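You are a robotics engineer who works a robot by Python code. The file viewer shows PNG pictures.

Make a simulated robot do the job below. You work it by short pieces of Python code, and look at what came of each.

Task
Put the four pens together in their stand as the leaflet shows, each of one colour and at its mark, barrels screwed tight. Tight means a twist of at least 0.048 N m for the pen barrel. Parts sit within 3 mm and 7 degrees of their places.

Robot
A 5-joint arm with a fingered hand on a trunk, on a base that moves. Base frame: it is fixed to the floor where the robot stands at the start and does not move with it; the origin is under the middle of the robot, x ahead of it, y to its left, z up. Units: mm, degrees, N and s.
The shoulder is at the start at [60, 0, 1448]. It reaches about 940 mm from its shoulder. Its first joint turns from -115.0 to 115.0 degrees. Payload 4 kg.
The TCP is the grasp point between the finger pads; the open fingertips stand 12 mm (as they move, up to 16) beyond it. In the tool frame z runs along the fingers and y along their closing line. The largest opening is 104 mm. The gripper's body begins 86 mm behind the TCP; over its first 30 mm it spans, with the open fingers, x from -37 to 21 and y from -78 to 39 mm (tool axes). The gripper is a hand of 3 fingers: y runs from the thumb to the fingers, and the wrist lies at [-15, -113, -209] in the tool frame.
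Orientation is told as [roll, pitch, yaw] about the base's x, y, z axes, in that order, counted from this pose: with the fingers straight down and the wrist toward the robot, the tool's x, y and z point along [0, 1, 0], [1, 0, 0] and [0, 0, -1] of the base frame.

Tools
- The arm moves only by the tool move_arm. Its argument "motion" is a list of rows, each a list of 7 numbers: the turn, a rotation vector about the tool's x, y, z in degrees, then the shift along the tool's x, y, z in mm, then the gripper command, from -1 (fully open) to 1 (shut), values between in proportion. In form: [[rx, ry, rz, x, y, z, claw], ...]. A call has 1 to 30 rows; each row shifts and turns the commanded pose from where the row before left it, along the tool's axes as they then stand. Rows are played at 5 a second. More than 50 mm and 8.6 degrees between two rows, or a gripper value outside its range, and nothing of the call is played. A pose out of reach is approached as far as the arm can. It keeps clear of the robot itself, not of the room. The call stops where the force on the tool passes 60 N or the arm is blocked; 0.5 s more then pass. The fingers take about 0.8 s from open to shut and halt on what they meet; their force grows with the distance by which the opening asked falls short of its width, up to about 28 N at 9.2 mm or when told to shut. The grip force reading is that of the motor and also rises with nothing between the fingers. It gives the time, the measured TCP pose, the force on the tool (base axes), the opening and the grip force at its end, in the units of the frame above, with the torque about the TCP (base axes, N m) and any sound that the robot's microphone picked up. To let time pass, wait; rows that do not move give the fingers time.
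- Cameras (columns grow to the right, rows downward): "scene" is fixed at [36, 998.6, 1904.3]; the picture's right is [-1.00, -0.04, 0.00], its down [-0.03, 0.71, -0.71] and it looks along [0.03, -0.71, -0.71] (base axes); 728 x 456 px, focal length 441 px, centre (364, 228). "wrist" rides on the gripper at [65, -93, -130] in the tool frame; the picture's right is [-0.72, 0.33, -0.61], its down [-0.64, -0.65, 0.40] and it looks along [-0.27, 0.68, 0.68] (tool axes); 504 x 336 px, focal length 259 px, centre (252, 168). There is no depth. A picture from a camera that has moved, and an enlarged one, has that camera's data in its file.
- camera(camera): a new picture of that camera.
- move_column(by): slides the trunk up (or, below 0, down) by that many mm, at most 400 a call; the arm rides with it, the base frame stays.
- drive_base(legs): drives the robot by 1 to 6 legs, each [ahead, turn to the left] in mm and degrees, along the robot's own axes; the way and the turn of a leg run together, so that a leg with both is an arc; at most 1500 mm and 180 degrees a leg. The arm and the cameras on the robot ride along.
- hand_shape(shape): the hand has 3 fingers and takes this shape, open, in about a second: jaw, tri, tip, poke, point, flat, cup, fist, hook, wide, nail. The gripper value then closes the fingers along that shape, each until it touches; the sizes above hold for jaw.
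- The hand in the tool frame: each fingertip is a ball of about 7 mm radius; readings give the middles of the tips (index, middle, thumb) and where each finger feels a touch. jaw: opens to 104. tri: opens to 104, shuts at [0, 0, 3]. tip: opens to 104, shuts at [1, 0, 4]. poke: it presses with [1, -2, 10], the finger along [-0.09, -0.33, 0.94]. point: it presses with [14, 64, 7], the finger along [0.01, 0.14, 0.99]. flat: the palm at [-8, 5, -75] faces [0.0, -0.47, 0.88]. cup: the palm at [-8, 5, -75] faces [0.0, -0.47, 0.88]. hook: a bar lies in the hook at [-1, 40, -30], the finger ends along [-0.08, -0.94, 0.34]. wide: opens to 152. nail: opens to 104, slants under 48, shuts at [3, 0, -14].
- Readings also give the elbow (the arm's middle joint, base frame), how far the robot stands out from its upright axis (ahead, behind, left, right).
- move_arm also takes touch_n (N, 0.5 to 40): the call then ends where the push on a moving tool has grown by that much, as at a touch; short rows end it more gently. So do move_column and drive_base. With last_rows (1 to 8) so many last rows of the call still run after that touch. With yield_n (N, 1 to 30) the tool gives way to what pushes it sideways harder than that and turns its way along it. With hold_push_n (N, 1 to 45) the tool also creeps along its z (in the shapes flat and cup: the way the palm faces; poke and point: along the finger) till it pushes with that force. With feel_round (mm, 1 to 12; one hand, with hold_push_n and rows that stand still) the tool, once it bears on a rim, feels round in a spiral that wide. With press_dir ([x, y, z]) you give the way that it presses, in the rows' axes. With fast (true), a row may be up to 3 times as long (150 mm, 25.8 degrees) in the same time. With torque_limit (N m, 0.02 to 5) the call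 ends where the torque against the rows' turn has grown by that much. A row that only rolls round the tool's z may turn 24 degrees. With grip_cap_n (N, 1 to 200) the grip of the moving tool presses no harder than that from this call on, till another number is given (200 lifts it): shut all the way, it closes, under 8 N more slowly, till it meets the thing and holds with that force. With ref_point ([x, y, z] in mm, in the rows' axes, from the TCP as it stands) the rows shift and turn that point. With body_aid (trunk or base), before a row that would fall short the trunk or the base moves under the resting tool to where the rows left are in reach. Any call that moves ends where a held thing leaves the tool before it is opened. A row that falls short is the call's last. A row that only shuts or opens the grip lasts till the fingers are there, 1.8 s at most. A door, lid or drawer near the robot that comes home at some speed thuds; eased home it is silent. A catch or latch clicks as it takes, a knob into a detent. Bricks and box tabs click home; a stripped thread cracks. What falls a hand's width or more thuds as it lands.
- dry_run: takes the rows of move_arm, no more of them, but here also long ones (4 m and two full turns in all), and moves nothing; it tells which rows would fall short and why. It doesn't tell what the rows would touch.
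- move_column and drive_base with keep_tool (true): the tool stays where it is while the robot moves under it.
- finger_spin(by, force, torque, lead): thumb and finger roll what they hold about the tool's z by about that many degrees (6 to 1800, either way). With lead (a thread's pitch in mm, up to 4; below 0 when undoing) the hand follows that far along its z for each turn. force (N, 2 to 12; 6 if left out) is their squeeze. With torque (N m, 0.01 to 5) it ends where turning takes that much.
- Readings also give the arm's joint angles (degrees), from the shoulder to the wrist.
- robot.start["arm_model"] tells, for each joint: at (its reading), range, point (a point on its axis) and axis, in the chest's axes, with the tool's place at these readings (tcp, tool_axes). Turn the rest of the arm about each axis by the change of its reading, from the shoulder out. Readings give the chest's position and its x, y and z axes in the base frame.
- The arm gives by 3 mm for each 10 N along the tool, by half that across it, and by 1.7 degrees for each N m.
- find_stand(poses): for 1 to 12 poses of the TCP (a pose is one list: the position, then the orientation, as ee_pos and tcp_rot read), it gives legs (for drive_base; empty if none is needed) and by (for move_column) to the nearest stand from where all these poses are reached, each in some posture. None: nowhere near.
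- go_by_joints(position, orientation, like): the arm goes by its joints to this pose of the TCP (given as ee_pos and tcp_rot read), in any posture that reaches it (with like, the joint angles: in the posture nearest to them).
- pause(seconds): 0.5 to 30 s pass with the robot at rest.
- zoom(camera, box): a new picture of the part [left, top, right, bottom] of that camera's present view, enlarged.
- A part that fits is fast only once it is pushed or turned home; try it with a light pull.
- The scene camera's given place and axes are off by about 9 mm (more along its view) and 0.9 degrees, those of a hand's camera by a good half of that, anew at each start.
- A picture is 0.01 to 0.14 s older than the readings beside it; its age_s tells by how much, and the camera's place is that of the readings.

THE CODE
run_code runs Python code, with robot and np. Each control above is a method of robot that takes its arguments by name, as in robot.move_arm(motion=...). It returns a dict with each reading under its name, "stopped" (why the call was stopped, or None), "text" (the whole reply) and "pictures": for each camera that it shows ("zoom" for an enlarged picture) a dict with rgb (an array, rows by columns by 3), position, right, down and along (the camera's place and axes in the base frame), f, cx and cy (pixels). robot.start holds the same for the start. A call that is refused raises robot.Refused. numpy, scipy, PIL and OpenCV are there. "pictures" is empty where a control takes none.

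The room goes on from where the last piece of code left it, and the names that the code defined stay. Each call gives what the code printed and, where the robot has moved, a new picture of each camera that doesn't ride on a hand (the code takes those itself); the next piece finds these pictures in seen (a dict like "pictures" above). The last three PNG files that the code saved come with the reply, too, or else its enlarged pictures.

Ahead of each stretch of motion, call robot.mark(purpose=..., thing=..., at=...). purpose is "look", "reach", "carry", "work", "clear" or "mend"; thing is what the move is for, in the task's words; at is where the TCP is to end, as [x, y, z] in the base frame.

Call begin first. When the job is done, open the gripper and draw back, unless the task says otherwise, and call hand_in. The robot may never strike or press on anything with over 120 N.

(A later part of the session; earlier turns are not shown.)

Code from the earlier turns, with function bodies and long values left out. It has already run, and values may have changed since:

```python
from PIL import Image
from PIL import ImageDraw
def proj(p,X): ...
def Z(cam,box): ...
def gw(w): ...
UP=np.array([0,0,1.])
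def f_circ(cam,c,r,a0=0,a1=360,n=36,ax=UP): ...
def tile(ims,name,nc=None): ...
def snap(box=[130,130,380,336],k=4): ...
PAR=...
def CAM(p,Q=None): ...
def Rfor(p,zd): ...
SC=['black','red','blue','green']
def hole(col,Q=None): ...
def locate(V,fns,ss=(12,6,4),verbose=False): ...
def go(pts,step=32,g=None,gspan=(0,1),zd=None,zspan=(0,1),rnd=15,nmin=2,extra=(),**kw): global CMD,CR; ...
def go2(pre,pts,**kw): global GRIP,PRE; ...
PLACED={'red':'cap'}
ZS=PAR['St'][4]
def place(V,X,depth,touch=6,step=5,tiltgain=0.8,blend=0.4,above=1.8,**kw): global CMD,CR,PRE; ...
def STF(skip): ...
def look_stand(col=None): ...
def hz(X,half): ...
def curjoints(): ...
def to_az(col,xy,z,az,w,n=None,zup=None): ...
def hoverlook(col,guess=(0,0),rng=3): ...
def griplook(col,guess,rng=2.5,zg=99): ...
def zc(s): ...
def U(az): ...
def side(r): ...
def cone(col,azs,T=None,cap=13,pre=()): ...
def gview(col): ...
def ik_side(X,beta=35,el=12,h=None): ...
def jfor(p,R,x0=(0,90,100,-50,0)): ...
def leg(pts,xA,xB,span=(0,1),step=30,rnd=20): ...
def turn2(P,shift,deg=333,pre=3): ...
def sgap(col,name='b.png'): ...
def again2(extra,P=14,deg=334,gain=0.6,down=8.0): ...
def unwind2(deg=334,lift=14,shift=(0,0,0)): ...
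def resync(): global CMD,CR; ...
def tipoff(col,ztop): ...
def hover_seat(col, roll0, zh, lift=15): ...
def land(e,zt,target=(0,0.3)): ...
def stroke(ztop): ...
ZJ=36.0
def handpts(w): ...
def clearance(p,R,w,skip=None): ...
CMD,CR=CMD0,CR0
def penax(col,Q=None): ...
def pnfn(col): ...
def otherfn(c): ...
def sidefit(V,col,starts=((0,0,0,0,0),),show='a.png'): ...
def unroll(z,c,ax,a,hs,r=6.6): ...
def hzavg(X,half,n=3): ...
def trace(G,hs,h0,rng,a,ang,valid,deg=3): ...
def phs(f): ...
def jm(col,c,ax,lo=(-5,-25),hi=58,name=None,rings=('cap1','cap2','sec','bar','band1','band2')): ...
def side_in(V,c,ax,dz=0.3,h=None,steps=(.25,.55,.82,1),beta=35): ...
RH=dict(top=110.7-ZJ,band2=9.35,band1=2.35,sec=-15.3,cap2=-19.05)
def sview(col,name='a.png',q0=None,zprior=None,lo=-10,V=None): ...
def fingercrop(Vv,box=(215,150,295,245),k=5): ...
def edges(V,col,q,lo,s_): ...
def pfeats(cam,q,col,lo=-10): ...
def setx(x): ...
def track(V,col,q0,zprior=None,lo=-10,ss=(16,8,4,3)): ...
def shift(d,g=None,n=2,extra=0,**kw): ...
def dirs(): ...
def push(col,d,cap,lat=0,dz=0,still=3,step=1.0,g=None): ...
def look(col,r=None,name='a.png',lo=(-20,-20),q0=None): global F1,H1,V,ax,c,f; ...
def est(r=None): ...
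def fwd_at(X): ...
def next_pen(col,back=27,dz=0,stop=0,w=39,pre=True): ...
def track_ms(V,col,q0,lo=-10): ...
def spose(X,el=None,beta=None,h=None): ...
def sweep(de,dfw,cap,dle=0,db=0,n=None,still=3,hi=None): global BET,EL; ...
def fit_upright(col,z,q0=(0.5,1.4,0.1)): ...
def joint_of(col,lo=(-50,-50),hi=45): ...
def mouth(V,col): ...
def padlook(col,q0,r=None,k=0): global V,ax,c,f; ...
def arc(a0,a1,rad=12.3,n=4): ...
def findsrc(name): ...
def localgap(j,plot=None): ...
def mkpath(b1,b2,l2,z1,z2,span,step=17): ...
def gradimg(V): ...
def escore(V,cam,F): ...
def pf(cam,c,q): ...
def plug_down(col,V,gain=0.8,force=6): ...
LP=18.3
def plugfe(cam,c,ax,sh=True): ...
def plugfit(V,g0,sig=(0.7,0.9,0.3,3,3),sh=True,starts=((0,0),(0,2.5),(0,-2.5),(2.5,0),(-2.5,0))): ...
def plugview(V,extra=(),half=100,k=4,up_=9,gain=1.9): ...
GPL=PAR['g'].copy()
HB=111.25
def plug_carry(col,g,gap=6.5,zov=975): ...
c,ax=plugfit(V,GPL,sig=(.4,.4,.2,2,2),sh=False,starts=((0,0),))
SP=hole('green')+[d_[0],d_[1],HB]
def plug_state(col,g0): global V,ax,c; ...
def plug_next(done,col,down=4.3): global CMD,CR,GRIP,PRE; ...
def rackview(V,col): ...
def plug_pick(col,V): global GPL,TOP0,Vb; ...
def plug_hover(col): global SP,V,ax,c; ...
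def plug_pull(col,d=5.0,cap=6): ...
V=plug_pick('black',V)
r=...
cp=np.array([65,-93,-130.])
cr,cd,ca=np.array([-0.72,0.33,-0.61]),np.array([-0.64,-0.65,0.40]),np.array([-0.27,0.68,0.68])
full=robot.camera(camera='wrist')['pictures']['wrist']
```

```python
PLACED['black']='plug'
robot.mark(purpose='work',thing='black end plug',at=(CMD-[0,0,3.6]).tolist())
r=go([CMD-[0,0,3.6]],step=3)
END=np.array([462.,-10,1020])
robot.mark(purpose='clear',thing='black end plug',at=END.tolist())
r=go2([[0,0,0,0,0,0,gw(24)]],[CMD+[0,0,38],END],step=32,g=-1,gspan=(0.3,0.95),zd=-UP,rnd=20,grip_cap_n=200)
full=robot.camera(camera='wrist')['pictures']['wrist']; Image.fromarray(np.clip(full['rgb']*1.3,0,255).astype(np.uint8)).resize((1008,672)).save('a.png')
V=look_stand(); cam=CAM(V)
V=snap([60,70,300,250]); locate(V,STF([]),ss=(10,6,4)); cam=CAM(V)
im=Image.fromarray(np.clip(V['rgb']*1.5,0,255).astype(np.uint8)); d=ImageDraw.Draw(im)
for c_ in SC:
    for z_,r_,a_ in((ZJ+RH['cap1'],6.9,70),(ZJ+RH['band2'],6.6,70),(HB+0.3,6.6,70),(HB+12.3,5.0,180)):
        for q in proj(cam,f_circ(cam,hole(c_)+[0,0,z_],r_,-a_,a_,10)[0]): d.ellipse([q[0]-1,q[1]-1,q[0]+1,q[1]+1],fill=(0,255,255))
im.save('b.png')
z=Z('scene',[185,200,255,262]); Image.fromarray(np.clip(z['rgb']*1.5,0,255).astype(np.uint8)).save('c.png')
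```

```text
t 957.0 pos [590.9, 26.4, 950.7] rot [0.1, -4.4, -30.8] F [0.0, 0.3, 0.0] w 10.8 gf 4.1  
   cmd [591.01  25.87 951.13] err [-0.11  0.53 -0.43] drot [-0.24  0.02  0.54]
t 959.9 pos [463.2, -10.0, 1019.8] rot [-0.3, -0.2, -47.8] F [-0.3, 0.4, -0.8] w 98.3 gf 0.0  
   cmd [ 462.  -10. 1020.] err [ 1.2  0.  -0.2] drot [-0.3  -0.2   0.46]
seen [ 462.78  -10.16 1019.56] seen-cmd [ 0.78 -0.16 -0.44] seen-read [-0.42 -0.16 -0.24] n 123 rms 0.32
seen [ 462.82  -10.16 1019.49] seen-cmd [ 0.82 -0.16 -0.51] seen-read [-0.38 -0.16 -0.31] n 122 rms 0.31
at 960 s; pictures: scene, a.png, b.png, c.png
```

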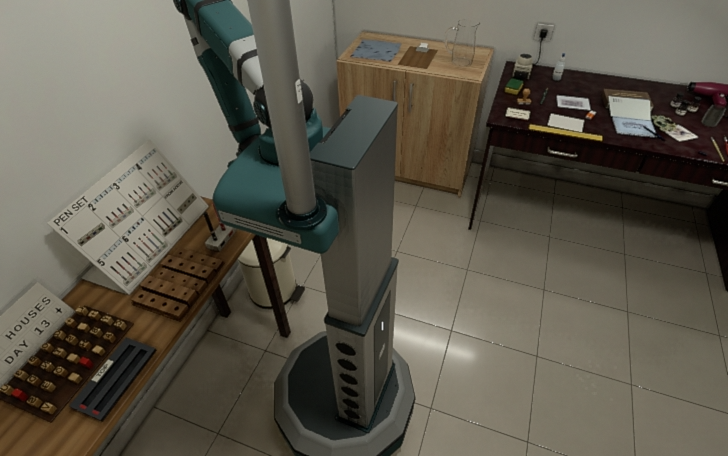

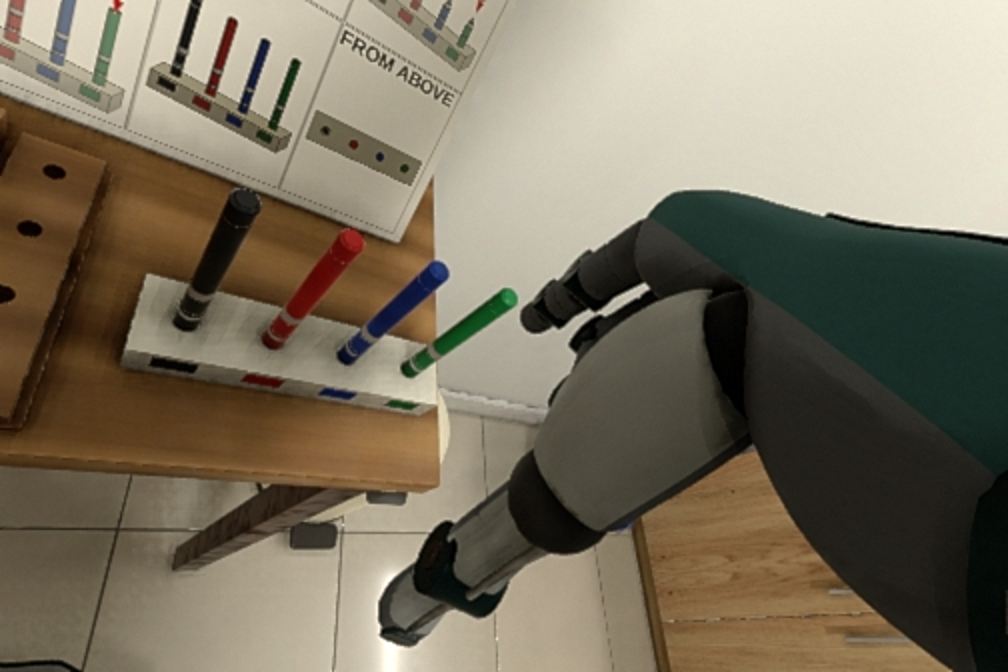

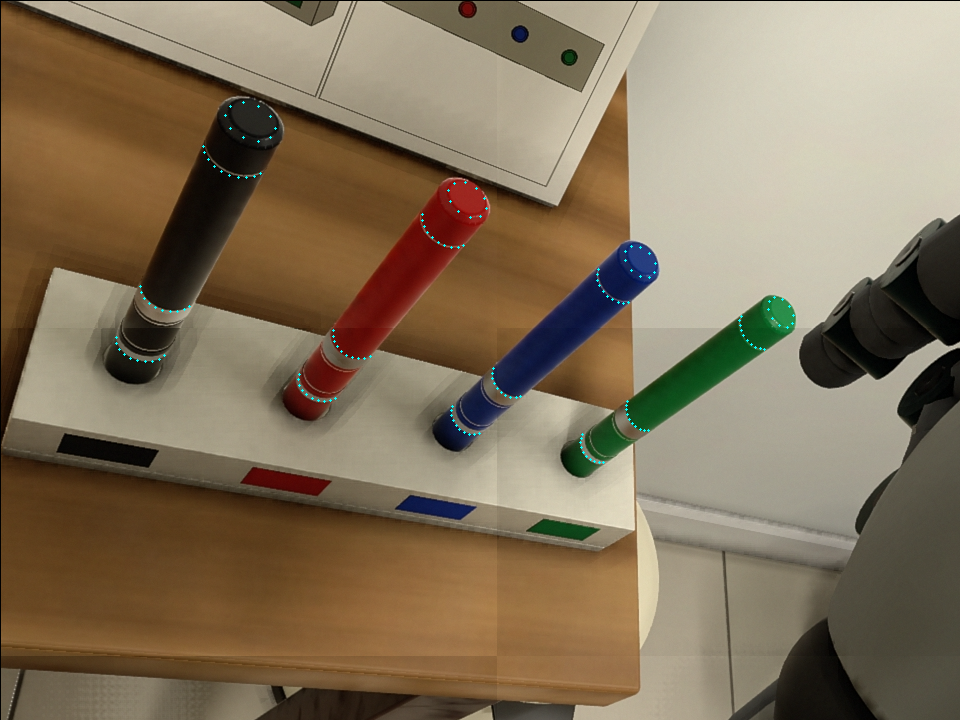

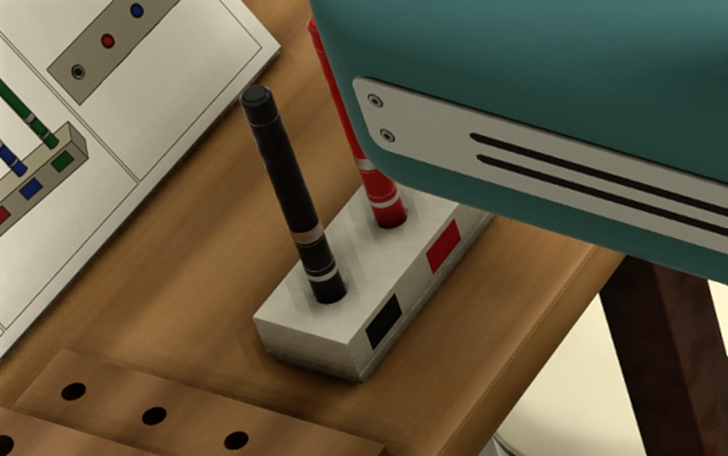

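```python
ims=[]
for z_ in(HB+4,28):
    for c_ in SC:
        z=hz(hole(c_)+[0,0,z_],22); ims.append(Image.fromarray(np.clip(z['rgb']*1.7,0,255).astype(np.uint8)).resize((378,252)))
tile(ims,'a.png',4)
s0=robot.start['pictures']['scene']['rgb']; s1=robot.camera(camera='scene')['pictures']['scene']['rgb']
tile([Image.fromarray(np.clip(s[130:456,0:330]*1.4,0,255).astype(np.uint8)).resize((726,717),Image.BICUBIC) for s in(s0,s1)],'b.png',2)
```

```text
at 960 s; pictures: a.png, b.png
```

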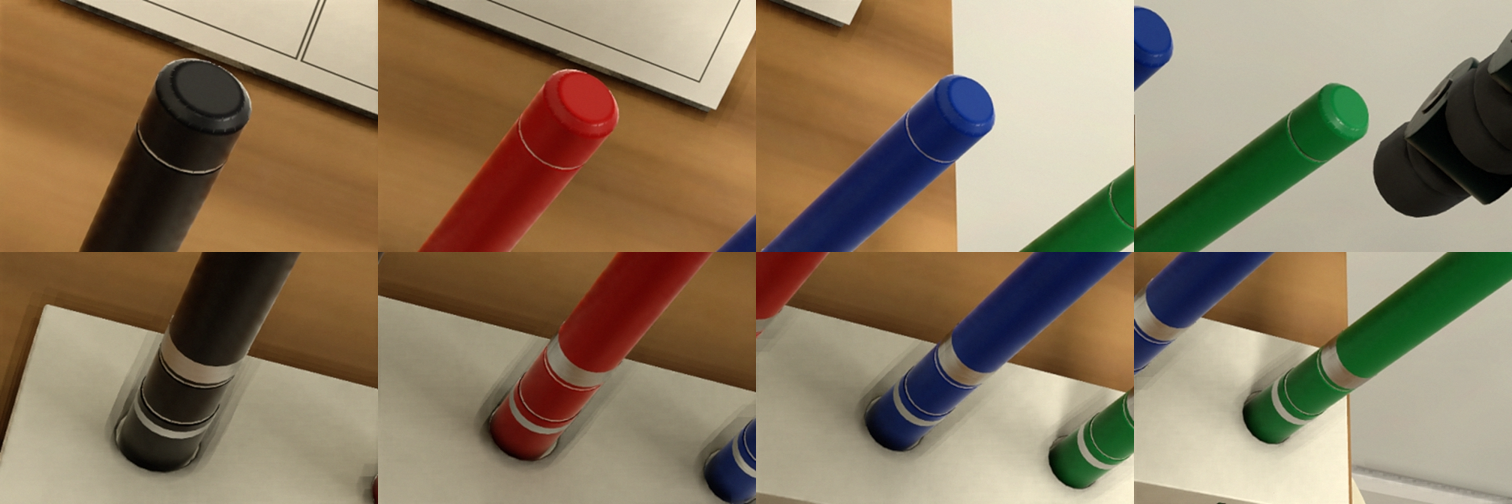

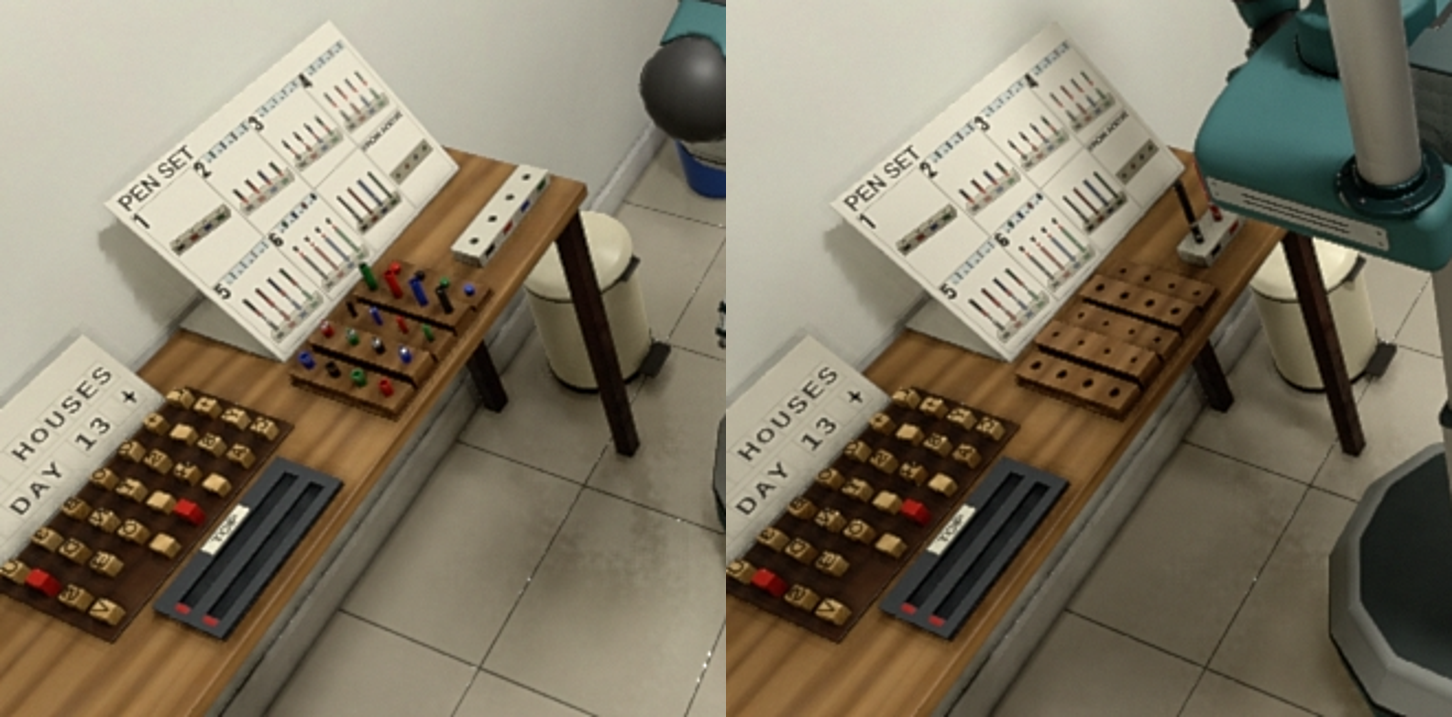

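Request:
hand_in()

```text
Handed in.
```

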